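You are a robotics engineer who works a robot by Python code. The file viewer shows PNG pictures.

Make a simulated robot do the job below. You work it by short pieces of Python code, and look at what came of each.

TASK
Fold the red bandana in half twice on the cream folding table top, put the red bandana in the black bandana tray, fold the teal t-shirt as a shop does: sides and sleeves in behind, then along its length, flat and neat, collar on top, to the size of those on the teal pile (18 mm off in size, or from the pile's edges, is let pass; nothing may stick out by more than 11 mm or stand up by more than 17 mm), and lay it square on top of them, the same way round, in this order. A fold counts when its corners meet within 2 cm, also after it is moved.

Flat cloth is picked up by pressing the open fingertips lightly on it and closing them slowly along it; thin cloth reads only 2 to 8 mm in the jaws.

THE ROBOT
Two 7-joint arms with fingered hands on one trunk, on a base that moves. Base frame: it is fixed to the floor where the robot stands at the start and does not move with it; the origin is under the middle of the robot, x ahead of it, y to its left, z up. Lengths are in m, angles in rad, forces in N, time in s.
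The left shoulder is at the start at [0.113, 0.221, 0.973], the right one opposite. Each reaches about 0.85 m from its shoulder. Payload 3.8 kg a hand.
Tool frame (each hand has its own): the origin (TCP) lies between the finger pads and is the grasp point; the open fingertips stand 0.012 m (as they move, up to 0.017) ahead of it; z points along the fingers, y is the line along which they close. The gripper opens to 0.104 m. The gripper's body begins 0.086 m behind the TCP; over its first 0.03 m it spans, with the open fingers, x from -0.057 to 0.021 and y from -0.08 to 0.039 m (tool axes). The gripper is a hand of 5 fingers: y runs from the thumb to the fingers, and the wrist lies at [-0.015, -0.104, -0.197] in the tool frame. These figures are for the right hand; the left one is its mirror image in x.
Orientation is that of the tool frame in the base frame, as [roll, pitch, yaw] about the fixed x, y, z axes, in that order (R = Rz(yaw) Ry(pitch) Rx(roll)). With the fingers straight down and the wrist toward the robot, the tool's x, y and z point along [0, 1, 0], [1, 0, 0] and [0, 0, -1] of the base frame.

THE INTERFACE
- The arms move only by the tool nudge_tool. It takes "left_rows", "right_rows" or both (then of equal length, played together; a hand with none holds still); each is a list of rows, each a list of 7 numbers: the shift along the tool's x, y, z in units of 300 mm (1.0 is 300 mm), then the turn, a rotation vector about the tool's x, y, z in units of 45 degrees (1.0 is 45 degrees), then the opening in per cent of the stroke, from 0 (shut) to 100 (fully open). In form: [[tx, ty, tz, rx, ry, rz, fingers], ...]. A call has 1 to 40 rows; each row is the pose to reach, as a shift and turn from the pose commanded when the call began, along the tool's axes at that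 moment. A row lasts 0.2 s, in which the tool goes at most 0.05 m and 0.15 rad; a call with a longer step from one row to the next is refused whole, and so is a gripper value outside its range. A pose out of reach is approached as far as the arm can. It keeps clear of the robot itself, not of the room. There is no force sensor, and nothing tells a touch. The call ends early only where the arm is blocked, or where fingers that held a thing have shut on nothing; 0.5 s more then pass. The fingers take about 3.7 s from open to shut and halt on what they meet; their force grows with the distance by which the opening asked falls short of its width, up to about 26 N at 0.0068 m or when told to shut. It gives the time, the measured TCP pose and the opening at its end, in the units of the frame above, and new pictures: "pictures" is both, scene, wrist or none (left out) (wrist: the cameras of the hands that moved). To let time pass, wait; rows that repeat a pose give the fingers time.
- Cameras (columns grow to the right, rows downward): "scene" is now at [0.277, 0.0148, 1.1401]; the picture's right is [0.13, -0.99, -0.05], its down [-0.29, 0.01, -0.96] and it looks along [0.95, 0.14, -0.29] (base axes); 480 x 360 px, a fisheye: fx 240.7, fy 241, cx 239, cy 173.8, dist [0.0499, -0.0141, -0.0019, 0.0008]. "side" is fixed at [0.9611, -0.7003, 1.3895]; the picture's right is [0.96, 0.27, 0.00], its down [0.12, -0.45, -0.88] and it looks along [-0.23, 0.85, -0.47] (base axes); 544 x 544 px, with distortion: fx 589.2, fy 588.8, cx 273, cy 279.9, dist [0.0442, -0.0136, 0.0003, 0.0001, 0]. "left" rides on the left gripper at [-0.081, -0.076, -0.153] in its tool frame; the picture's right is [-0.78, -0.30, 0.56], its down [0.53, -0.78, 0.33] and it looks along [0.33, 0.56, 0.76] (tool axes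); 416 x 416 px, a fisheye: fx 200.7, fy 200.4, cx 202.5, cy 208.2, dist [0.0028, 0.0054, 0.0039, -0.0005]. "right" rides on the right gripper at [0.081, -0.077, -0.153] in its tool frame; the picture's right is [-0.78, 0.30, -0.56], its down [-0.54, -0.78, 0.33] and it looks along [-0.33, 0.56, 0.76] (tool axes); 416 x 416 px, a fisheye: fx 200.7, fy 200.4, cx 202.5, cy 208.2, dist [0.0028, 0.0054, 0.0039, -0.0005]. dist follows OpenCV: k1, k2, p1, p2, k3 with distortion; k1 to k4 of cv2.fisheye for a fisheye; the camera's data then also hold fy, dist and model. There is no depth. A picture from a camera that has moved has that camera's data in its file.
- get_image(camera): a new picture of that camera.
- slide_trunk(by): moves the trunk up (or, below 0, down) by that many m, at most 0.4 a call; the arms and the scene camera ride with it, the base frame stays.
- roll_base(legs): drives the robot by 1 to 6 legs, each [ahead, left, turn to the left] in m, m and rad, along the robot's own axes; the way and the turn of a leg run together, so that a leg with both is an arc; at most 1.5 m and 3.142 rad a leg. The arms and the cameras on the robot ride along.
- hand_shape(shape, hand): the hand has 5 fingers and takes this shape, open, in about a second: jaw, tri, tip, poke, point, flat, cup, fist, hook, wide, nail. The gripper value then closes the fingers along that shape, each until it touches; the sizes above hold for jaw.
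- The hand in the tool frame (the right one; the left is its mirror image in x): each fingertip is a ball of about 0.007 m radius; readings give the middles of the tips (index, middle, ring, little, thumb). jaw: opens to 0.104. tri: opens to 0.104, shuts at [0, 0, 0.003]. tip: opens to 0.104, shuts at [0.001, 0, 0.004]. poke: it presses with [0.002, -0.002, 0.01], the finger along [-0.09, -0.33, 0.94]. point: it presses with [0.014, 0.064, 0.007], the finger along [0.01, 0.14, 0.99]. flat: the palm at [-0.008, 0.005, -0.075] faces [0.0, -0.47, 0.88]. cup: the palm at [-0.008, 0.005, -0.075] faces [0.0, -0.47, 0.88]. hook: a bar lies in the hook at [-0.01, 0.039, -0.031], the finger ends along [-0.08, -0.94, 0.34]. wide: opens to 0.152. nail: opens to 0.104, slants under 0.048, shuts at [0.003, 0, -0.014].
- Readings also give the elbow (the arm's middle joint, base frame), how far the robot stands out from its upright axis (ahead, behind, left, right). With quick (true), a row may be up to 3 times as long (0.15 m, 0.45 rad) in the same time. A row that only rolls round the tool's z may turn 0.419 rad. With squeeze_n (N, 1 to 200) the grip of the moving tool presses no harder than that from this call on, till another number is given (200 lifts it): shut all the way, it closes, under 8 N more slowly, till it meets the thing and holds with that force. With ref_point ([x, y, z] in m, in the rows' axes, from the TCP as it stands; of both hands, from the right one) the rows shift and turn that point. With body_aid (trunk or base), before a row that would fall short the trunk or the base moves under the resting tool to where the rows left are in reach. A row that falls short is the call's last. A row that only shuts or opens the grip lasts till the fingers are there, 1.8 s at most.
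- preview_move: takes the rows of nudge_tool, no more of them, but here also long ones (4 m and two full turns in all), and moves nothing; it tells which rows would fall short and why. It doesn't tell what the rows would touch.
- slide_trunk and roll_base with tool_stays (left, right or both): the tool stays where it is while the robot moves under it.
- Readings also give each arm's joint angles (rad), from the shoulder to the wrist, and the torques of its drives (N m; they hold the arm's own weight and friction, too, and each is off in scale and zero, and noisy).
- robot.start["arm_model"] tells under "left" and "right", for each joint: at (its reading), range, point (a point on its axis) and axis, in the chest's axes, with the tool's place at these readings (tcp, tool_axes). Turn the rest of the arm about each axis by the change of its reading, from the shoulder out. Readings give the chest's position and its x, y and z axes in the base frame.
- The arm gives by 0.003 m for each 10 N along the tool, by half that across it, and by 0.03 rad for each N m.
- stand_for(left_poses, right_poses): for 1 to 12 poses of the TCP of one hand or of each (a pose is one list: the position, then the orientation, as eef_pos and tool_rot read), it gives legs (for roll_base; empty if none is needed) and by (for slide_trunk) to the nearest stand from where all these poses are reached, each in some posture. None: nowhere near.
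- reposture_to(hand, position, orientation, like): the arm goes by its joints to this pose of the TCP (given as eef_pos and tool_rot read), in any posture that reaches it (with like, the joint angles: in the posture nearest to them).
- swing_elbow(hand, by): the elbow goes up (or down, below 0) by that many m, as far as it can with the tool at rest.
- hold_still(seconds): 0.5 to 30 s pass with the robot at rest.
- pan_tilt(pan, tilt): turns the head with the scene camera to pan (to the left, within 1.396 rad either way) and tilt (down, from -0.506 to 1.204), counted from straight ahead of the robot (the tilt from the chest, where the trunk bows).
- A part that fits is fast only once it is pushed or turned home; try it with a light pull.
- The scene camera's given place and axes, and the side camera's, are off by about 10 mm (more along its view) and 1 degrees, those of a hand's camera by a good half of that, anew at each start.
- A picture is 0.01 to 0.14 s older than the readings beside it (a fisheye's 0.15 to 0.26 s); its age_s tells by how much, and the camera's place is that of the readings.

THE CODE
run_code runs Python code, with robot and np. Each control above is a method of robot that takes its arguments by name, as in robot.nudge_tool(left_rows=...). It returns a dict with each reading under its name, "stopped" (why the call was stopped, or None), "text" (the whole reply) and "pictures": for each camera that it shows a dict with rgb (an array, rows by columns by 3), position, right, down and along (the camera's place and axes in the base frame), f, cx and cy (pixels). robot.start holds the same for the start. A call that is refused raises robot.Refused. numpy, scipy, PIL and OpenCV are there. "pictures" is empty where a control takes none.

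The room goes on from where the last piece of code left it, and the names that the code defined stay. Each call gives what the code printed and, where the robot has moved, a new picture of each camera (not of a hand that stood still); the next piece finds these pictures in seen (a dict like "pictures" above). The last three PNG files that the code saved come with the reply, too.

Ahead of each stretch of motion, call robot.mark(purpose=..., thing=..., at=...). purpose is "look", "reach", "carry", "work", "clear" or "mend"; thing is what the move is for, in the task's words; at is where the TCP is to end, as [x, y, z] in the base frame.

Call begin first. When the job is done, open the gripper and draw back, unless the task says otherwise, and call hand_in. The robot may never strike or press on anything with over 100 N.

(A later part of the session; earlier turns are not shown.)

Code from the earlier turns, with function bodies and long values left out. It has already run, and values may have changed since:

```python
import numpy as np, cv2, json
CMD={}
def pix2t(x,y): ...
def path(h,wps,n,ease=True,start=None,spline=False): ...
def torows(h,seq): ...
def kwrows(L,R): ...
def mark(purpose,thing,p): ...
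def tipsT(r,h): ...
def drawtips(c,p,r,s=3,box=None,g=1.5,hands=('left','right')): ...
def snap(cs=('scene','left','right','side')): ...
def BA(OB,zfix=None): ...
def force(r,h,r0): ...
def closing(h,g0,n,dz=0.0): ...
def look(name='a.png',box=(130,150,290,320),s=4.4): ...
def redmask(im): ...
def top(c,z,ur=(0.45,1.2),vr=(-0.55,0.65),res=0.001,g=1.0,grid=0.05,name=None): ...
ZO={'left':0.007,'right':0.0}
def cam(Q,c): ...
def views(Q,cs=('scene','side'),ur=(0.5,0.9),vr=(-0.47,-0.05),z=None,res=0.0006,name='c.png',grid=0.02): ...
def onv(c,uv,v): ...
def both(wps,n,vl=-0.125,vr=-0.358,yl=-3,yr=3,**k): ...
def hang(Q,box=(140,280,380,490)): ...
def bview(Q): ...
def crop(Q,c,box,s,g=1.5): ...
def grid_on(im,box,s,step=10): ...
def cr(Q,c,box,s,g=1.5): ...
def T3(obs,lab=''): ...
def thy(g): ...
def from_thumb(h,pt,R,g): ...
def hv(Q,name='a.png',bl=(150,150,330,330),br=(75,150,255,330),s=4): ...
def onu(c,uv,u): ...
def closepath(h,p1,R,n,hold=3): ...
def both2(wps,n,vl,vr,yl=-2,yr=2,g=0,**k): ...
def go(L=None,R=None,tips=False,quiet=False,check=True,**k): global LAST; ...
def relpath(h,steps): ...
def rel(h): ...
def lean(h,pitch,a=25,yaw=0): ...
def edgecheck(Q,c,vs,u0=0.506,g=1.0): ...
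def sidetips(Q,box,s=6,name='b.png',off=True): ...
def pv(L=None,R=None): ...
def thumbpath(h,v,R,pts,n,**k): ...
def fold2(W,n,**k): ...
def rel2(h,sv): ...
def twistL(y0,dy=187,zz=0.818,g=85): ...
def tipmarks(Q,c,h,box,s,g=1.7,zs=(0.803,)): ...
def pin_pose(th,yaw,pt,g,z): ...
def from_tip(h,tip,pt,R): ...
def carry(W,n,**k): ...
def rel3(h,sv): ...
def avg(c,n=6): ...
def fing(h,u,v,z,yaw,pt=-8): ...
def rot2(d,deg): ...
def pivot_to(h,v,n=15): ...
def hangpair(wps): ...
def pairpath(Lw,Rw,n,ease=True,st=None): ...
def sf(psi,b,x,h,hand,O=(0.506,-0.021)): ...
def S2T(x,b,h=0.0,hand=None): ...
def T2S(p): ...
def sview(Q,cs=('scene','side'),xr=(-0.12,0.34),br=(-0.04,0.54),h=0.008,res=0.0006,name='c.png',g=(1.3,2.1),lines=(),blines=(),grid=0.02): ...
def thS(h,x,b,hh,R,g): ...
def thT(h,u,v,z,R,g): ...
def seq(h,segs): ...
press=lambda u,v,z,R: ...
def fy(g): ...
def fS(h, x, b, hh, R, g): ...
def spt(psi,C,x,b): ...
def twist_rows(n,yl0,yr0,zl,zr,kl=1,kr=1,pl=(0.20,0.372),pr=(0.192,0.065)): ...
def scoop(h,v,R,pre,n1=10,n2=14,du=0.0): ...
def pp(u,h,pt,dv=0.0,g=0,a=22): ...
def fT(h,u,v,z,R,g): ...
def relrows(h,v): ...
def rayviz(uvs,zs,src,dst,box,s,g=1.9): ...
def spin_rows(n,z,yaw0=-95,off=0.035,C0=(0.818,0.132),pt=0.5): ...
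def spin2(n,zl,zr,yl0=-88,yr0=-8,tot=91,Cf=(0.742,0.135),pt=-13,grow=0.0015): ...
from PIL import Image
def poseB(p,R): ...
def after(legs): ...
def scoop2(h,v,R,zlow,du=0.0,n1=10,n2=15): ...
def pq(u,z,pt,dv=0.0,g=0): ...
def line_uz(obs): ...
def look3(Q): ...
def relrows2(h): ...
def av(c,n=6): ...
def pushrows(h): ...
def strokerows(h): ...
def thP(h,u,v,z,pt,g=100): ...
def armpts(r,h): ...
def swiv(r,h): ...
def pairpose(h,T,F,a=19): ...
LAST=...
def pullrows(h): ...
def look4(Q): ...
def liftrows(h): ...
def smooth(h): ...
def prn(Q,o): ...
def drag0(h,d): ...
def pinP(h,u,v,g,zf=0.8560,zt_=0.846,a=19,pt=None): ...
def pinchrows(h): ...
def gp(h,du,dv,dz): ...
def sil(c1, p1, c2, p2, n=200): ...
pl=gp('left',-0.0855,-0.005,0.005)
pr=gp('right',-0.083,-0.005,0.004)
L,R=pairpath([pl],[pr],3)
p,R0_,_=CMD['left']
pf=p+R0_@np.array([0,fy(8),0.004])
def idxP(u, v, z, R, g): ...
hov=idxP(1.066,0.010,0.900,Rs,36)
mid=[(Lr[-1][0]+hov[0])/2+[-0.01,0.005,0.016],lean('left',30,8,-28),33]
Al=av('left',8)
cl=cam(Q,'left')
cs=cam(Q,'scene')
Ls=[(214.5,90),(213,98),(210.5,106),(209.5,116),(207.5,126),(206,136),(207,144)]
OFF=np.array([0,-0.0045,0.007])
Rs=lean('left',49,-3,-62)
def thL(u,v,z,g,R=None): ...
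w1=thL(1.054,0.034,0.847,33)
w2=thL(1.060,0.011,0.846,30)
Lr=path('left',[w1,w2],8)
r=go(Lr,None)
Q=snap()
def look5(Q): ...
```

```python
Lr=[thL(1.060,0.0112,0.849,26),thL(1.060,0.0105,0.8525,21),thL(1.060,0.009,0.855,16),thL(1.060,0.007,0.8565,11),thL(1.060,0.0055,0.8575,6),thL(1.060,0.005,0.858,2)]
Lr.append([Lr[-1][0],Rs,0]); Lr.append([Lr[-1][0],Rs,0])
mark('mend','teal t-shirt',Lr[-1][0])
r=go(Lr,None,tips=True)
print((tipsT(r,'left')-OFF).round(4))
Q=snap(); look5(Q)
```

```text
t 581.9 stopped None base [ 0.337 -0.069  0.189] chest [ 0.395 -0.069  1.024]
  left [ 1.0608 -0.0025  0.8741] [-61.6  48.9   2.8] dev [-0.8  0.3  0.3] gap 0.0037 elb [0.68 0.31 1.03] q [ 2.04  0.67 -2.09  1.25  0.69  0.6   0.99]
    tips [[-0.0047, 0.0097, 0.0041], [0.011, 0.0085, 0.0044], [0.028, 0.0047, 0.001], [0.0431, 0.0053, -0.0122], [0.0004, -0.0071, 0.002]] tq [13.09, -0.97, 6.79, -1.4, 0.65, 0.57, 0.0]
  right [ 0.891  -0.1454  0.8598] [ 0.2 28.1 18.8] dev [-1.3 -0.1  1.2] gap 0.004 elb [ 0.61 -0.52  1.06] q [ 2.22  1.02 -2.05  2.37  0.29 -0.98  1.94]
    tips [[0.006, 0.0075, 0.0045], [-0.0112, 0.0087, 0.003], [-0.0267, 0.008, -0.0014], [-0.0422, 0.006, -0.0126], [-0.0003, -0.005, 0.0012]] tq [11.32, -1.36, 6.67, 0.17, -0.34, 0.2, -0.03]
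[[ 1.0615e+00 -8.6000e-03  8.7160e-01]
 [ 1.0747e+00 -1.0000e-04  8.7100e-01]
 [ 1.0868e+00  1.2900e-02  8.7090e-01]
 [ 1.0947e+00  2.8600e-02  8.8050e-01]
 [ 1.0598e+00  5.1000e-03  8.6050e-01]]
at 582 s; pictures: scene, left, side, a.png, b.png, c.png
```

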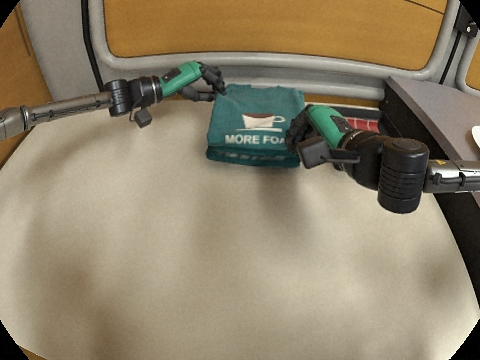

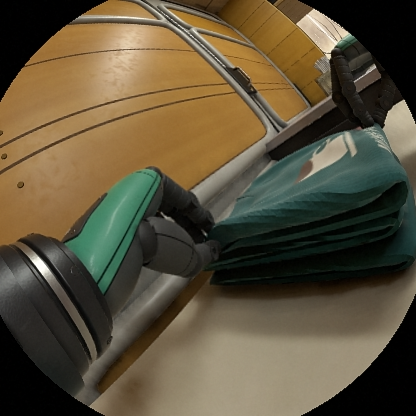

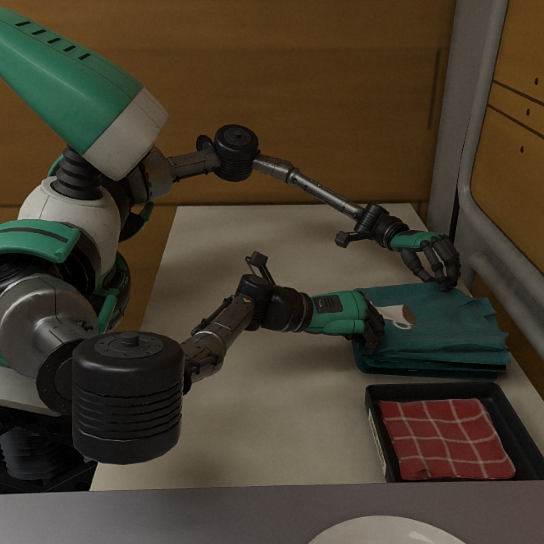

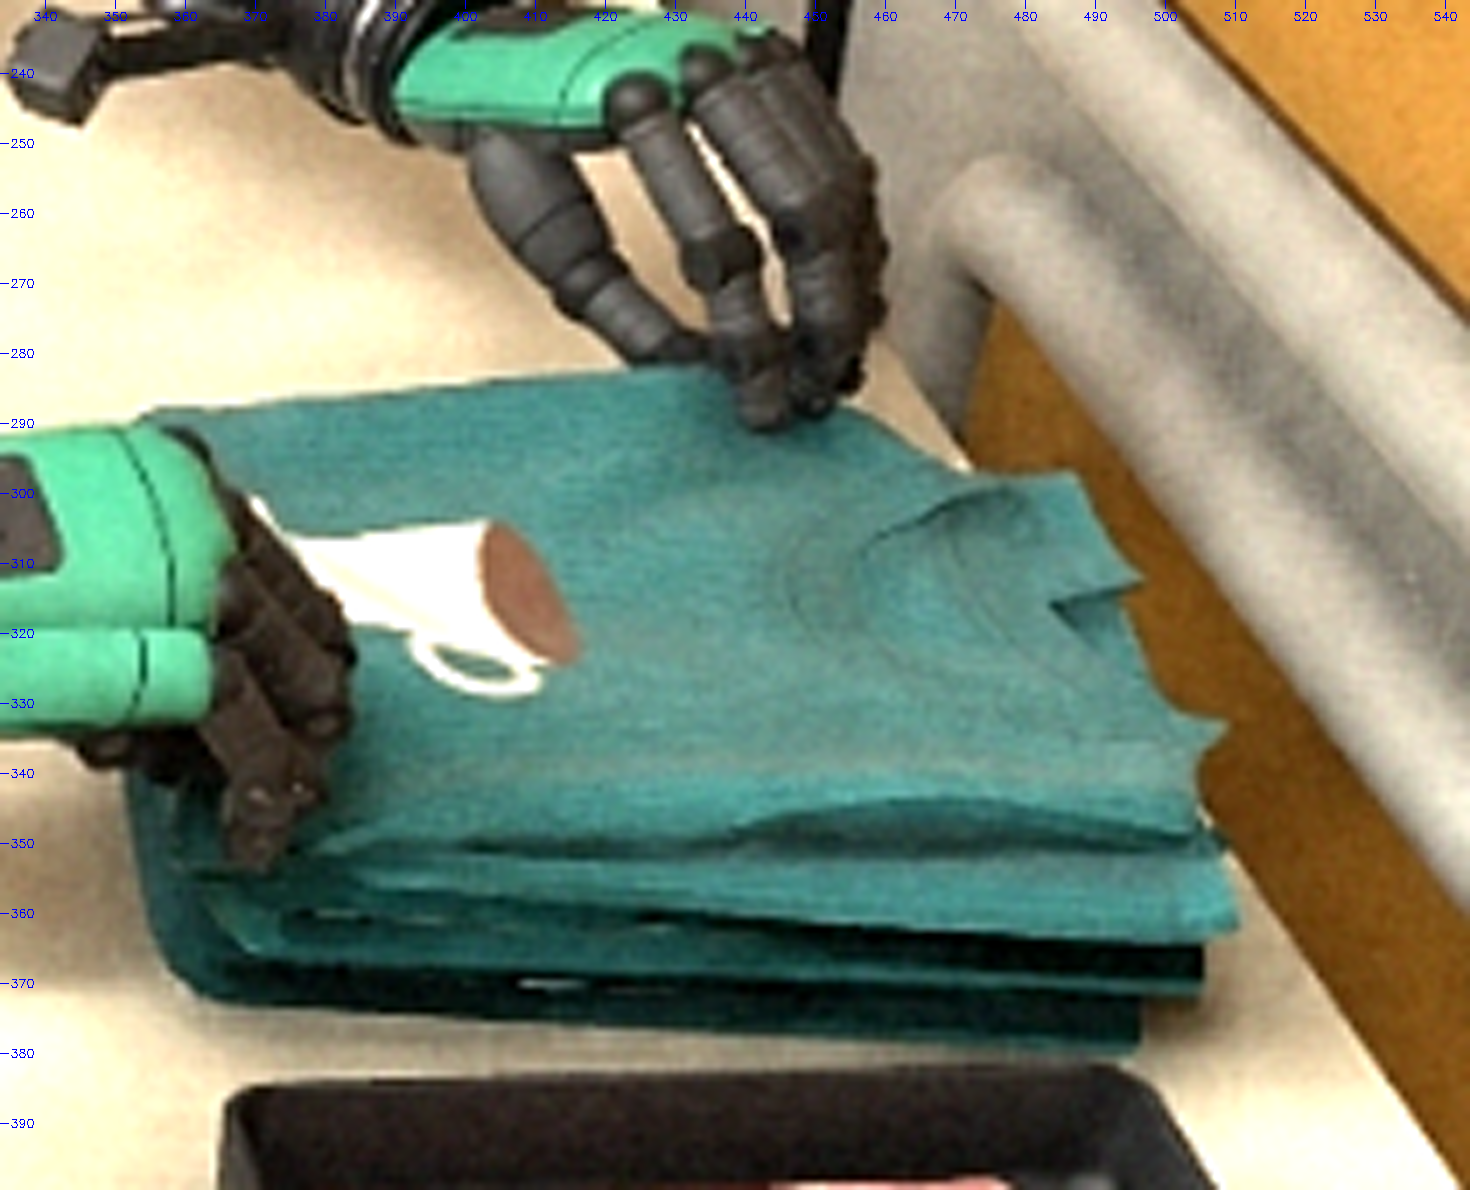

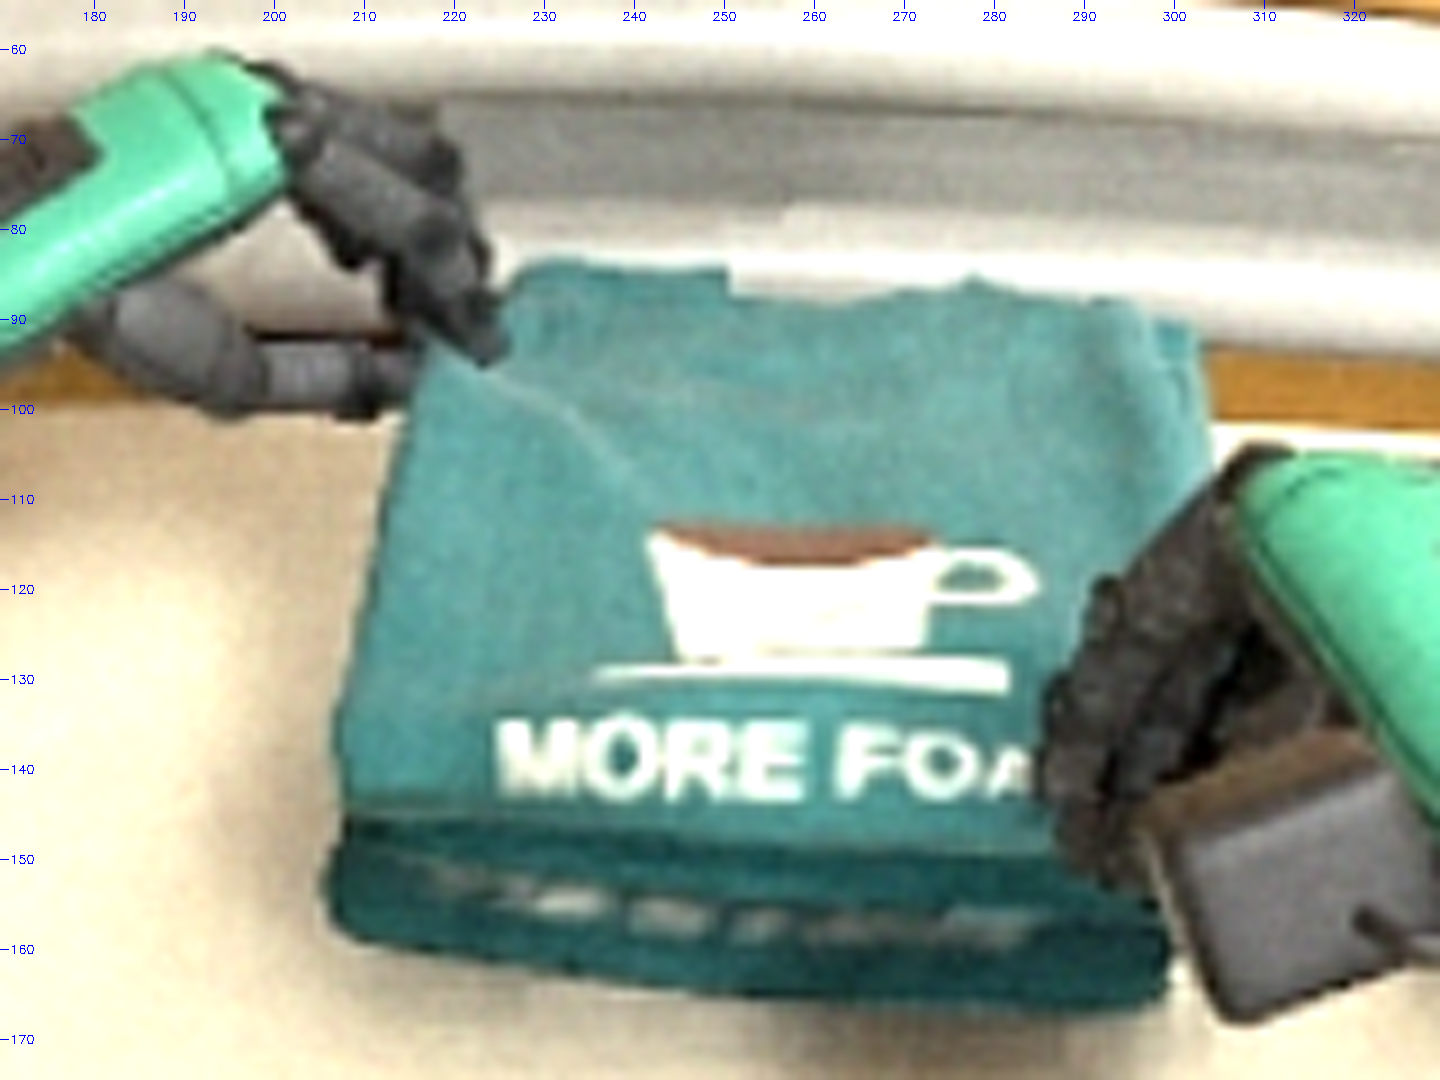

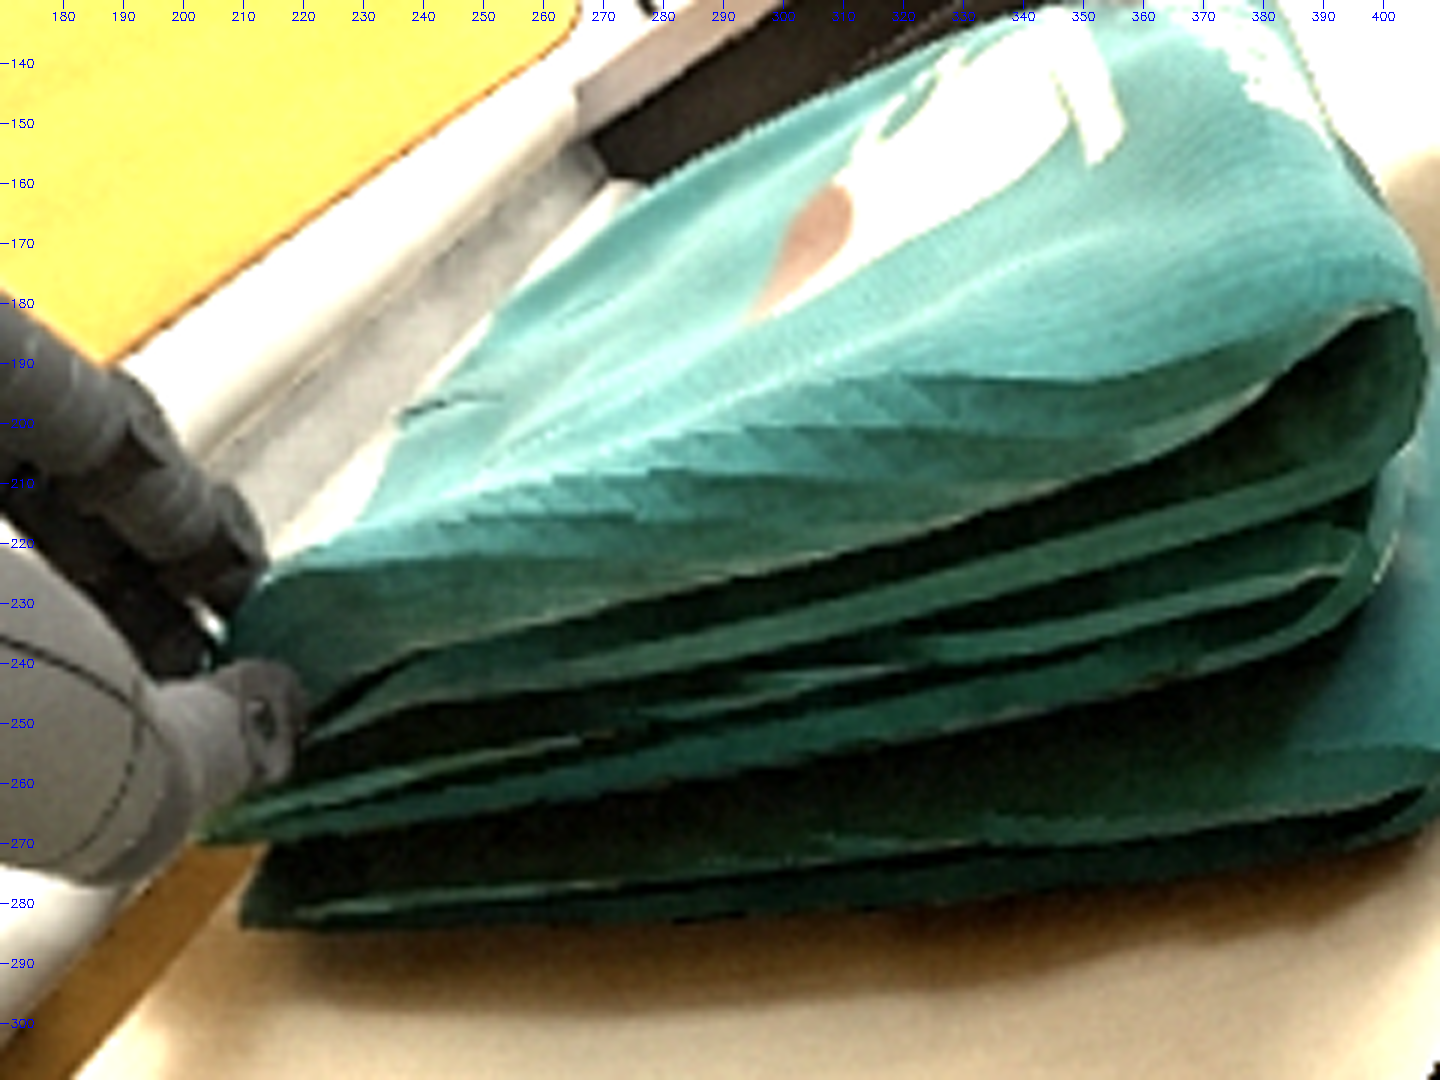

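```python
P1=[CMD['left'][0].copy(),Rs]
def lp(du,dv,dz,g=0): return [P1[0]+[du,dv,dz],Rs,g]
Lr=path('left',[lp(0.002,-0.0005,0.006),lp(0.011,-0.003,0.008)],5)
mark('mend','teal t-shirt',Lr[-1][0])
r=go(Lr,None)
Q=snap(); look5(Q)
```

```text
t 583.6 stopped None base [ 0.337 -0.069  0.189] chest [ 0.395 -0.069  1.024]
  left [ 1.0722 -0.006   0.8824] [-61.9  49.    3.2] dev [-0.4 -0.2  0.6] gap 0.0036 elb [0.68 0.3  1.04] q [ 2.04  0.62 -2.09  1.18  0.68  0.62  1.03]
  right [ 0.8909 -0.1454  0.8599] [ 0.2 28.1 18.8] dev [-1.4 -0.1  1.3] gap 0.004 elb [ 0.61 -0.52  1.06] q [ 2.22  1.02 -2.05  2.37  0.29 -0.98  1.94]
at 584 s; pictures: scene, left, side, a.png, b.png, c.png
```

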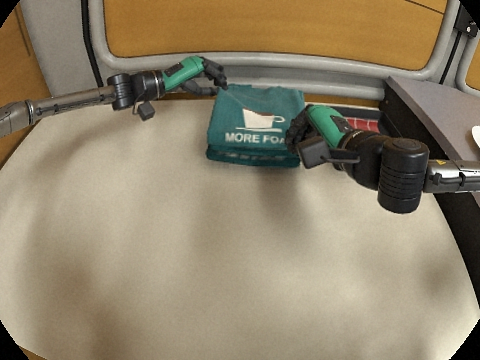

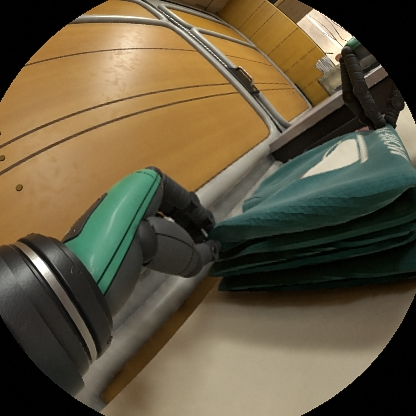

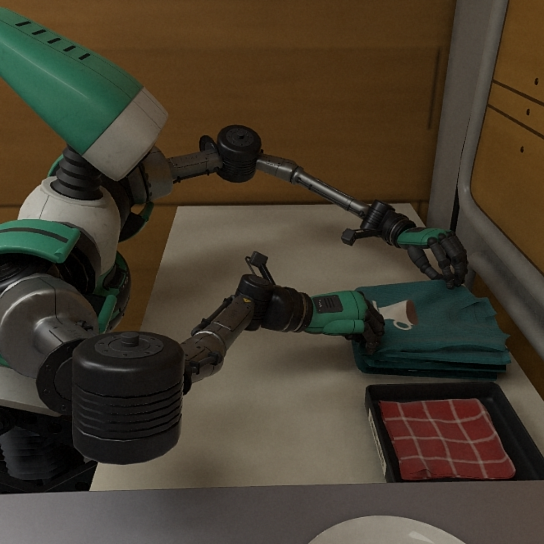

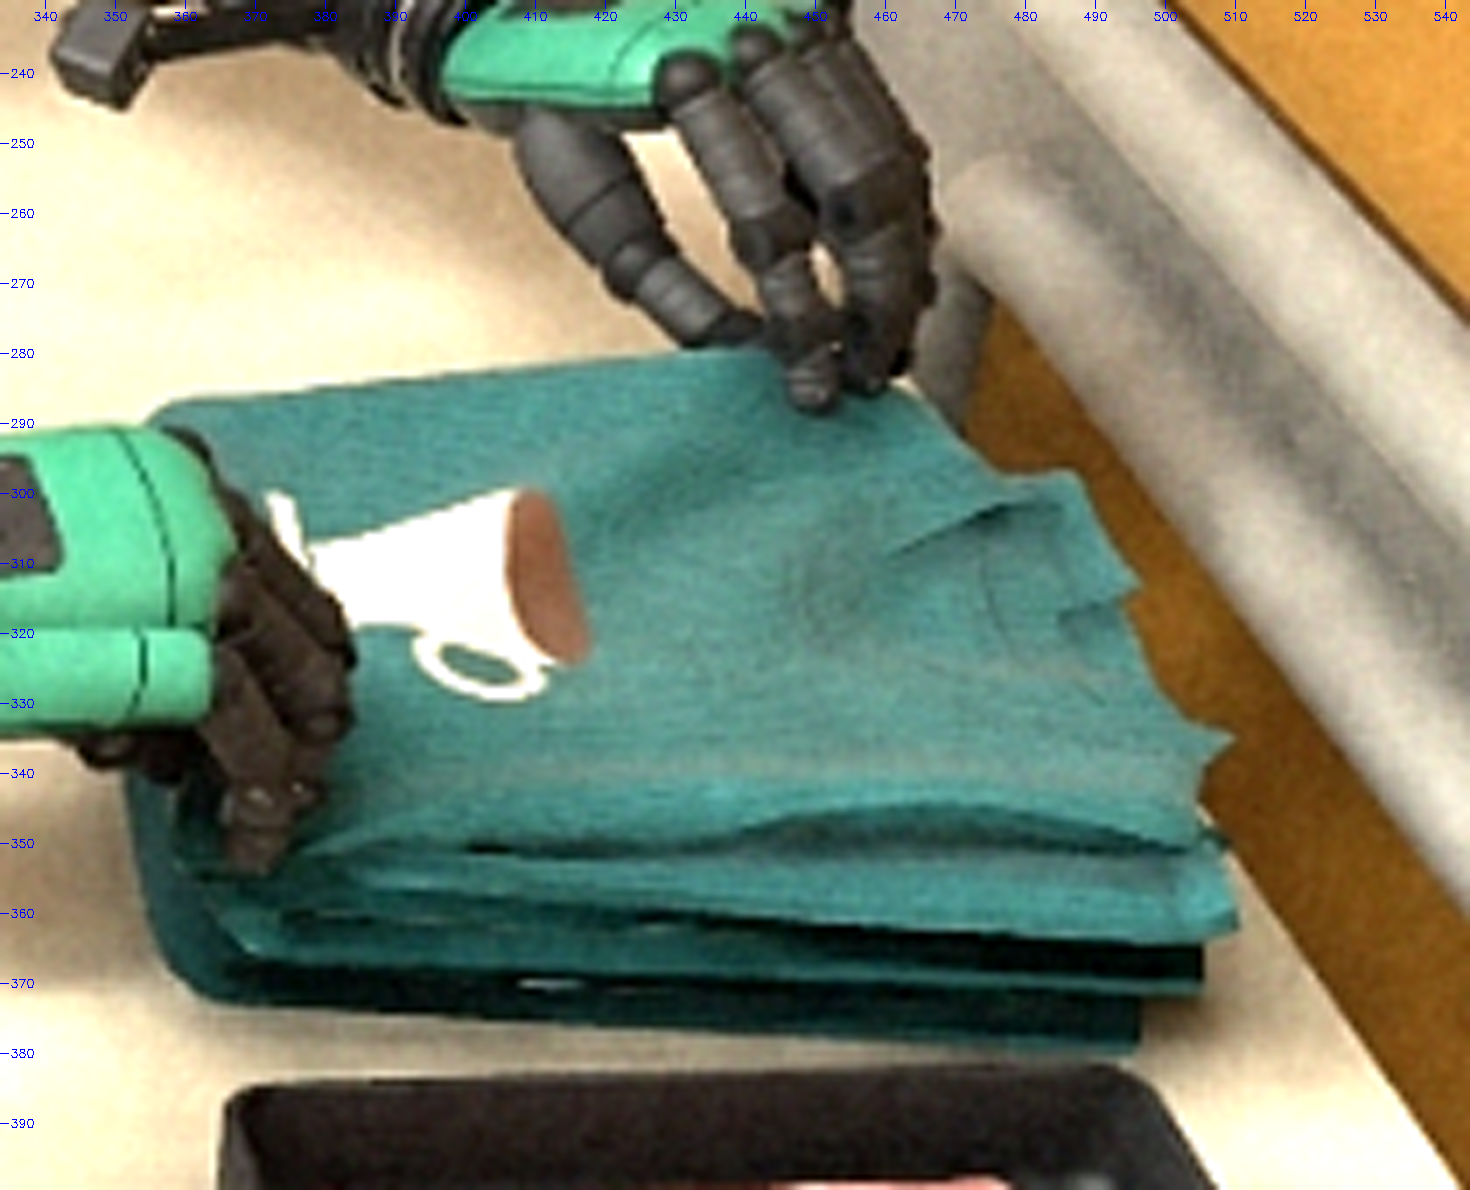

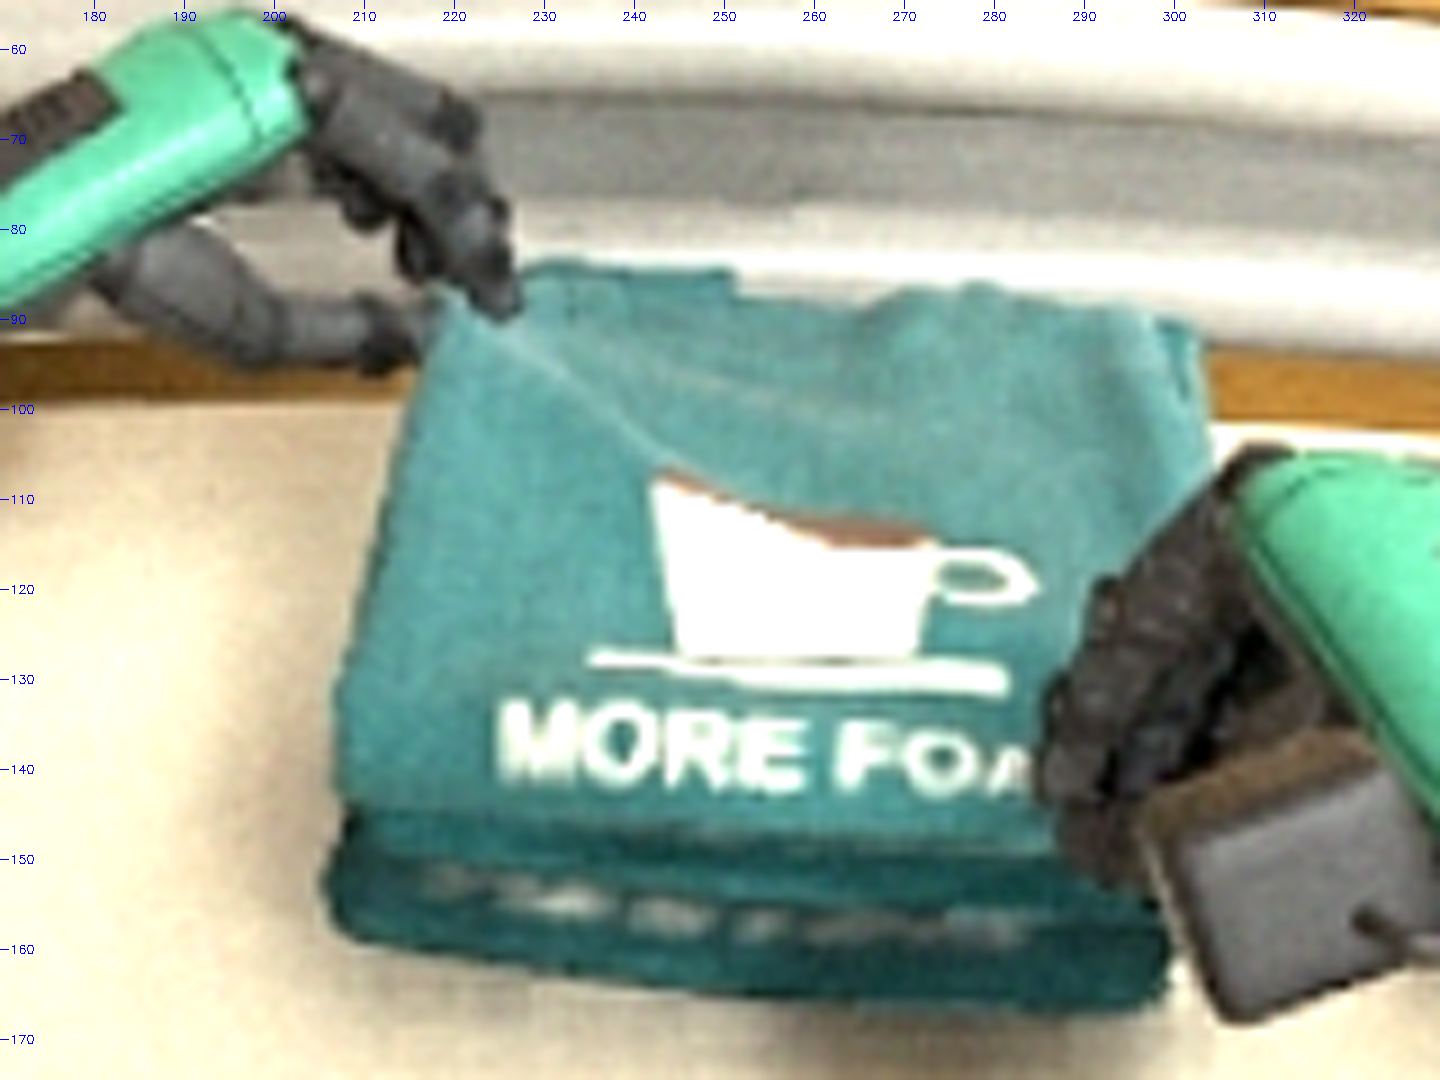

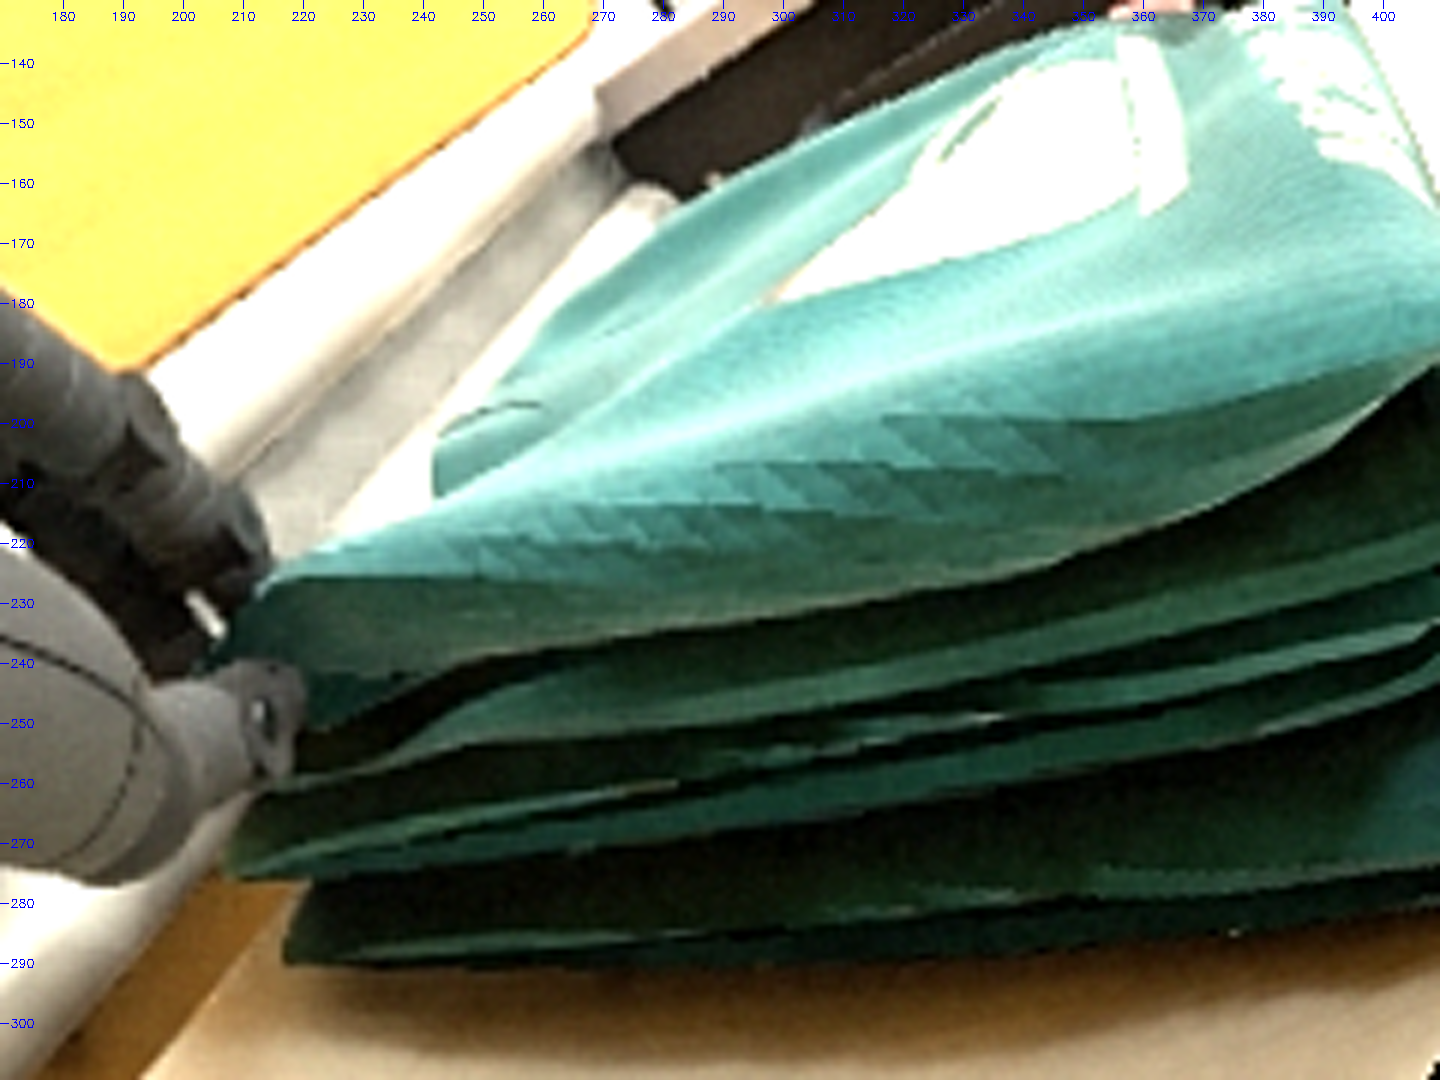

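```python
Lr=path('left',[lp(0.024,-0.014,0.005)],6)
mark('mend','teal t-shirt',Lr[-1][0])
r=go(Lr,None)
Q=snap(); look5(Q)
```

```text
t 585.7 stopped None base [ 0.337 -0.069  0.189] chest [ 0.395 -0.069  1.024]
  left [ 1.0848 -0.0165  0.8795] [-62.   49.1   3.3] dev [-0.8  0.3  0.7] gap 0.0036 elb [0.69 0.29 1.03] q [ 2.01  0.56 -2.09  1.1   0.68  0.64  1.04]
  right [ 0.8909 -0.1453  0.8599] [ 0.2 28.1 18.8] dev [-1.4 -0.   1.3] gap 0.004 elb [ 0.61 -0.52  1.06] q [ 2.22  1.02 -2.05  2.37  0.29 -0.98  1.94]
at 586 s; pictures: scene, left, side, a.png, b.png, c.png
```

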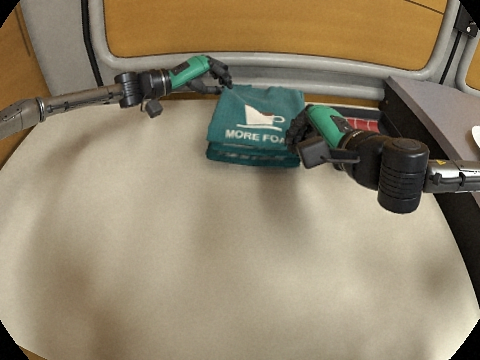

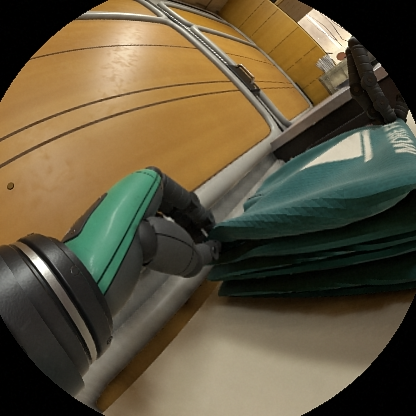

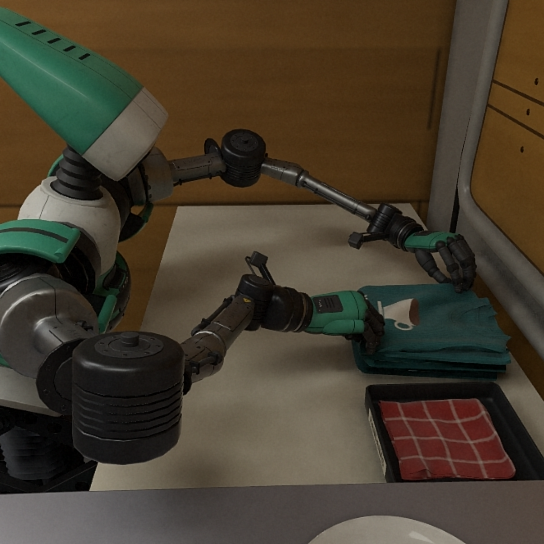

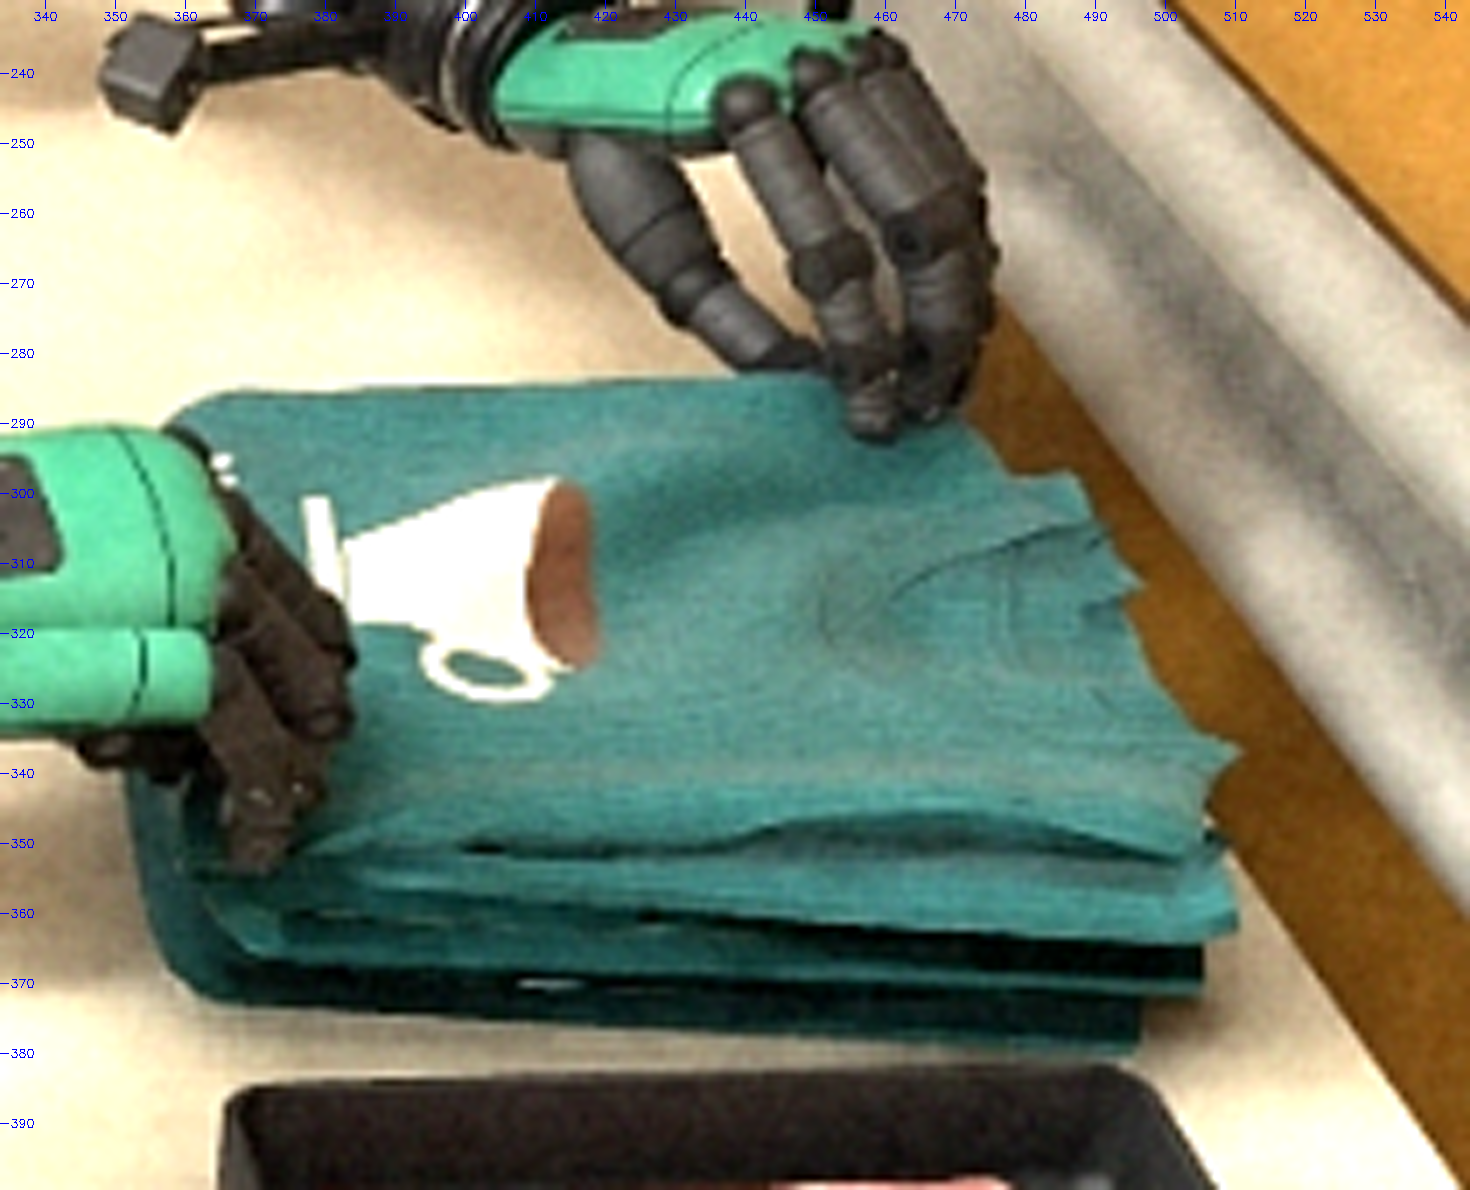

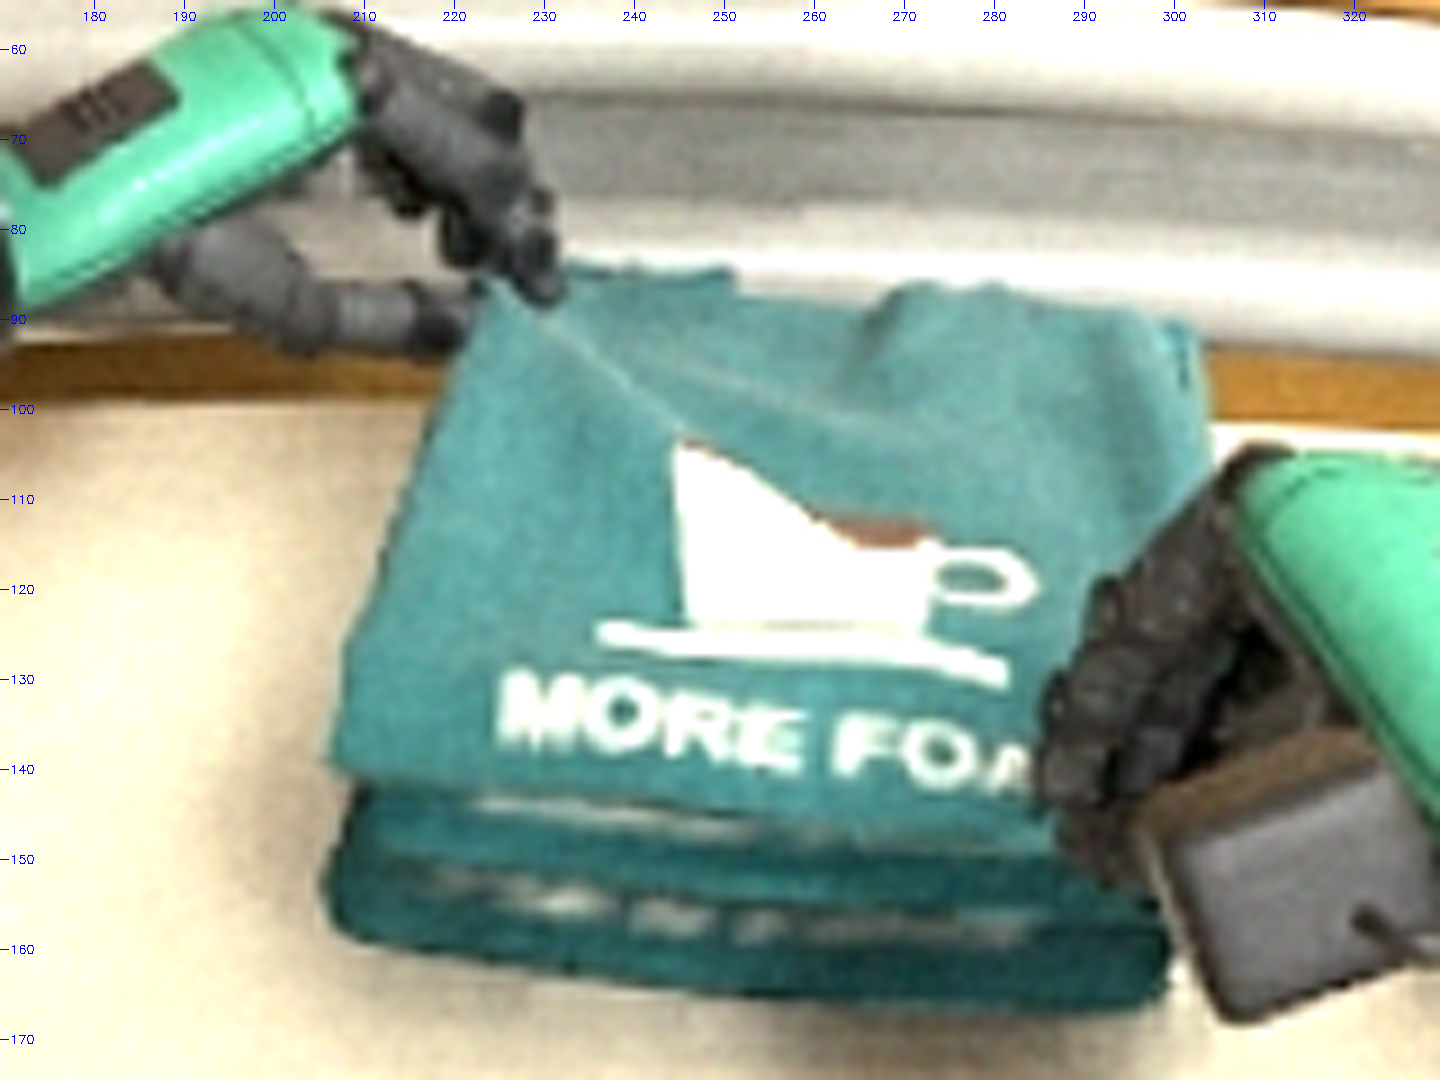

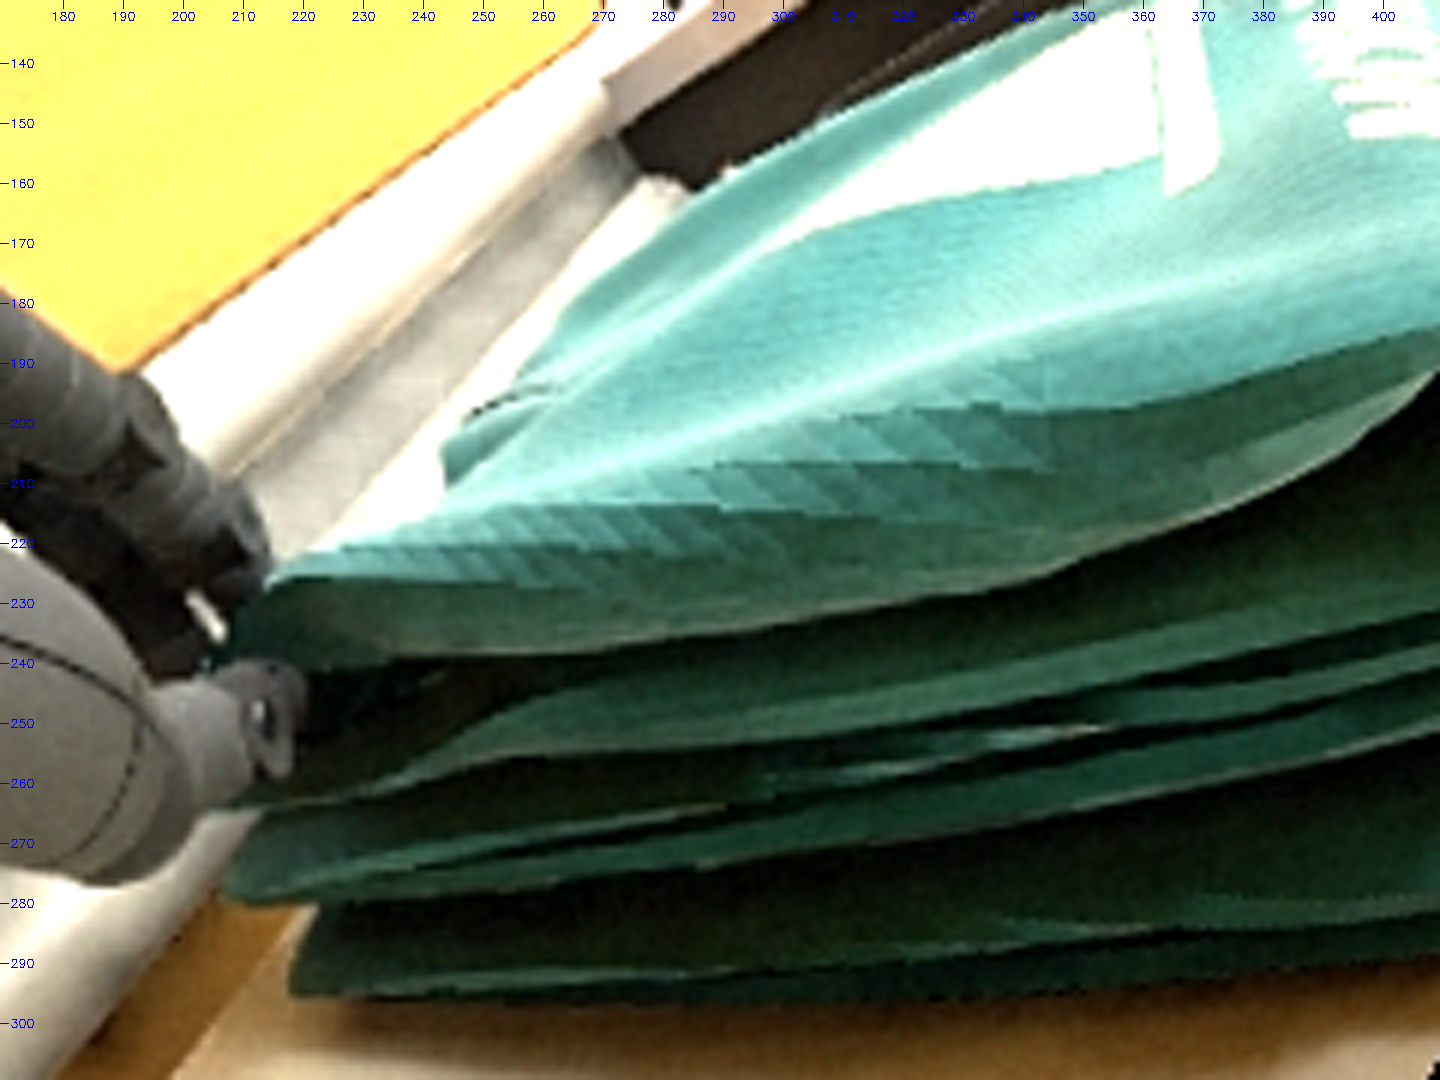

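```python
p,R0_,_=CMD['right']; pf=p+R0_@np.array([0,fy(4),0.004])
Rr=[]
for g,dz in ((5,0),(11,0.0005),(16,0.0015),(21,0.004),(25,0.010),(28,0.02)):
    Rr.append([pf+[0,0,dz]-R0_@np.array([0,fy(max(g,4)),0.004]),R0_,g])
Rr+=path('right',[[Rr[-1][0]+[0.012,-0.035,0.04],R0_,33]],5,start=Rr[-1])
Lr=[lp(0.024,-0.014,0.005)]*3+path('left',[lp(0.0225,-0.006,0.005),lp(0.021,-0.001,-0.002)],8)
mark('mend','teal t-shirt',Lr[-1][0])
r=go(Lr,Rr)
Q=snap(); look5(Q)
```

```text
t 588.5 stopped None base [ 0.337 -0.069  0.189] chest [ 0.396 -0.069  1.024]
  left [ 1.0823 -0.0039  0.8718] [-62.1  49.1   3.4] dev [-0.2 -0.1  0. ] gap 0.0036 elb [0.69 0.29 1.03] q [ 2.    0.59 -2.09  1.11  0.67  0.65  1.03]
  right [ 0.8921 -0.1801  0.9133] [-0.  27.9 19. ] dev [-1.1  0.2  0.6] gap 0.0331 elb [ 0.56 -0.55  1.06] q [ 2.38  1.17 -2.03  2.4   0.53 -0.9   1.74]
at 589 s; pictures: scene, right, left, side, a.png, b.png, c.png
```

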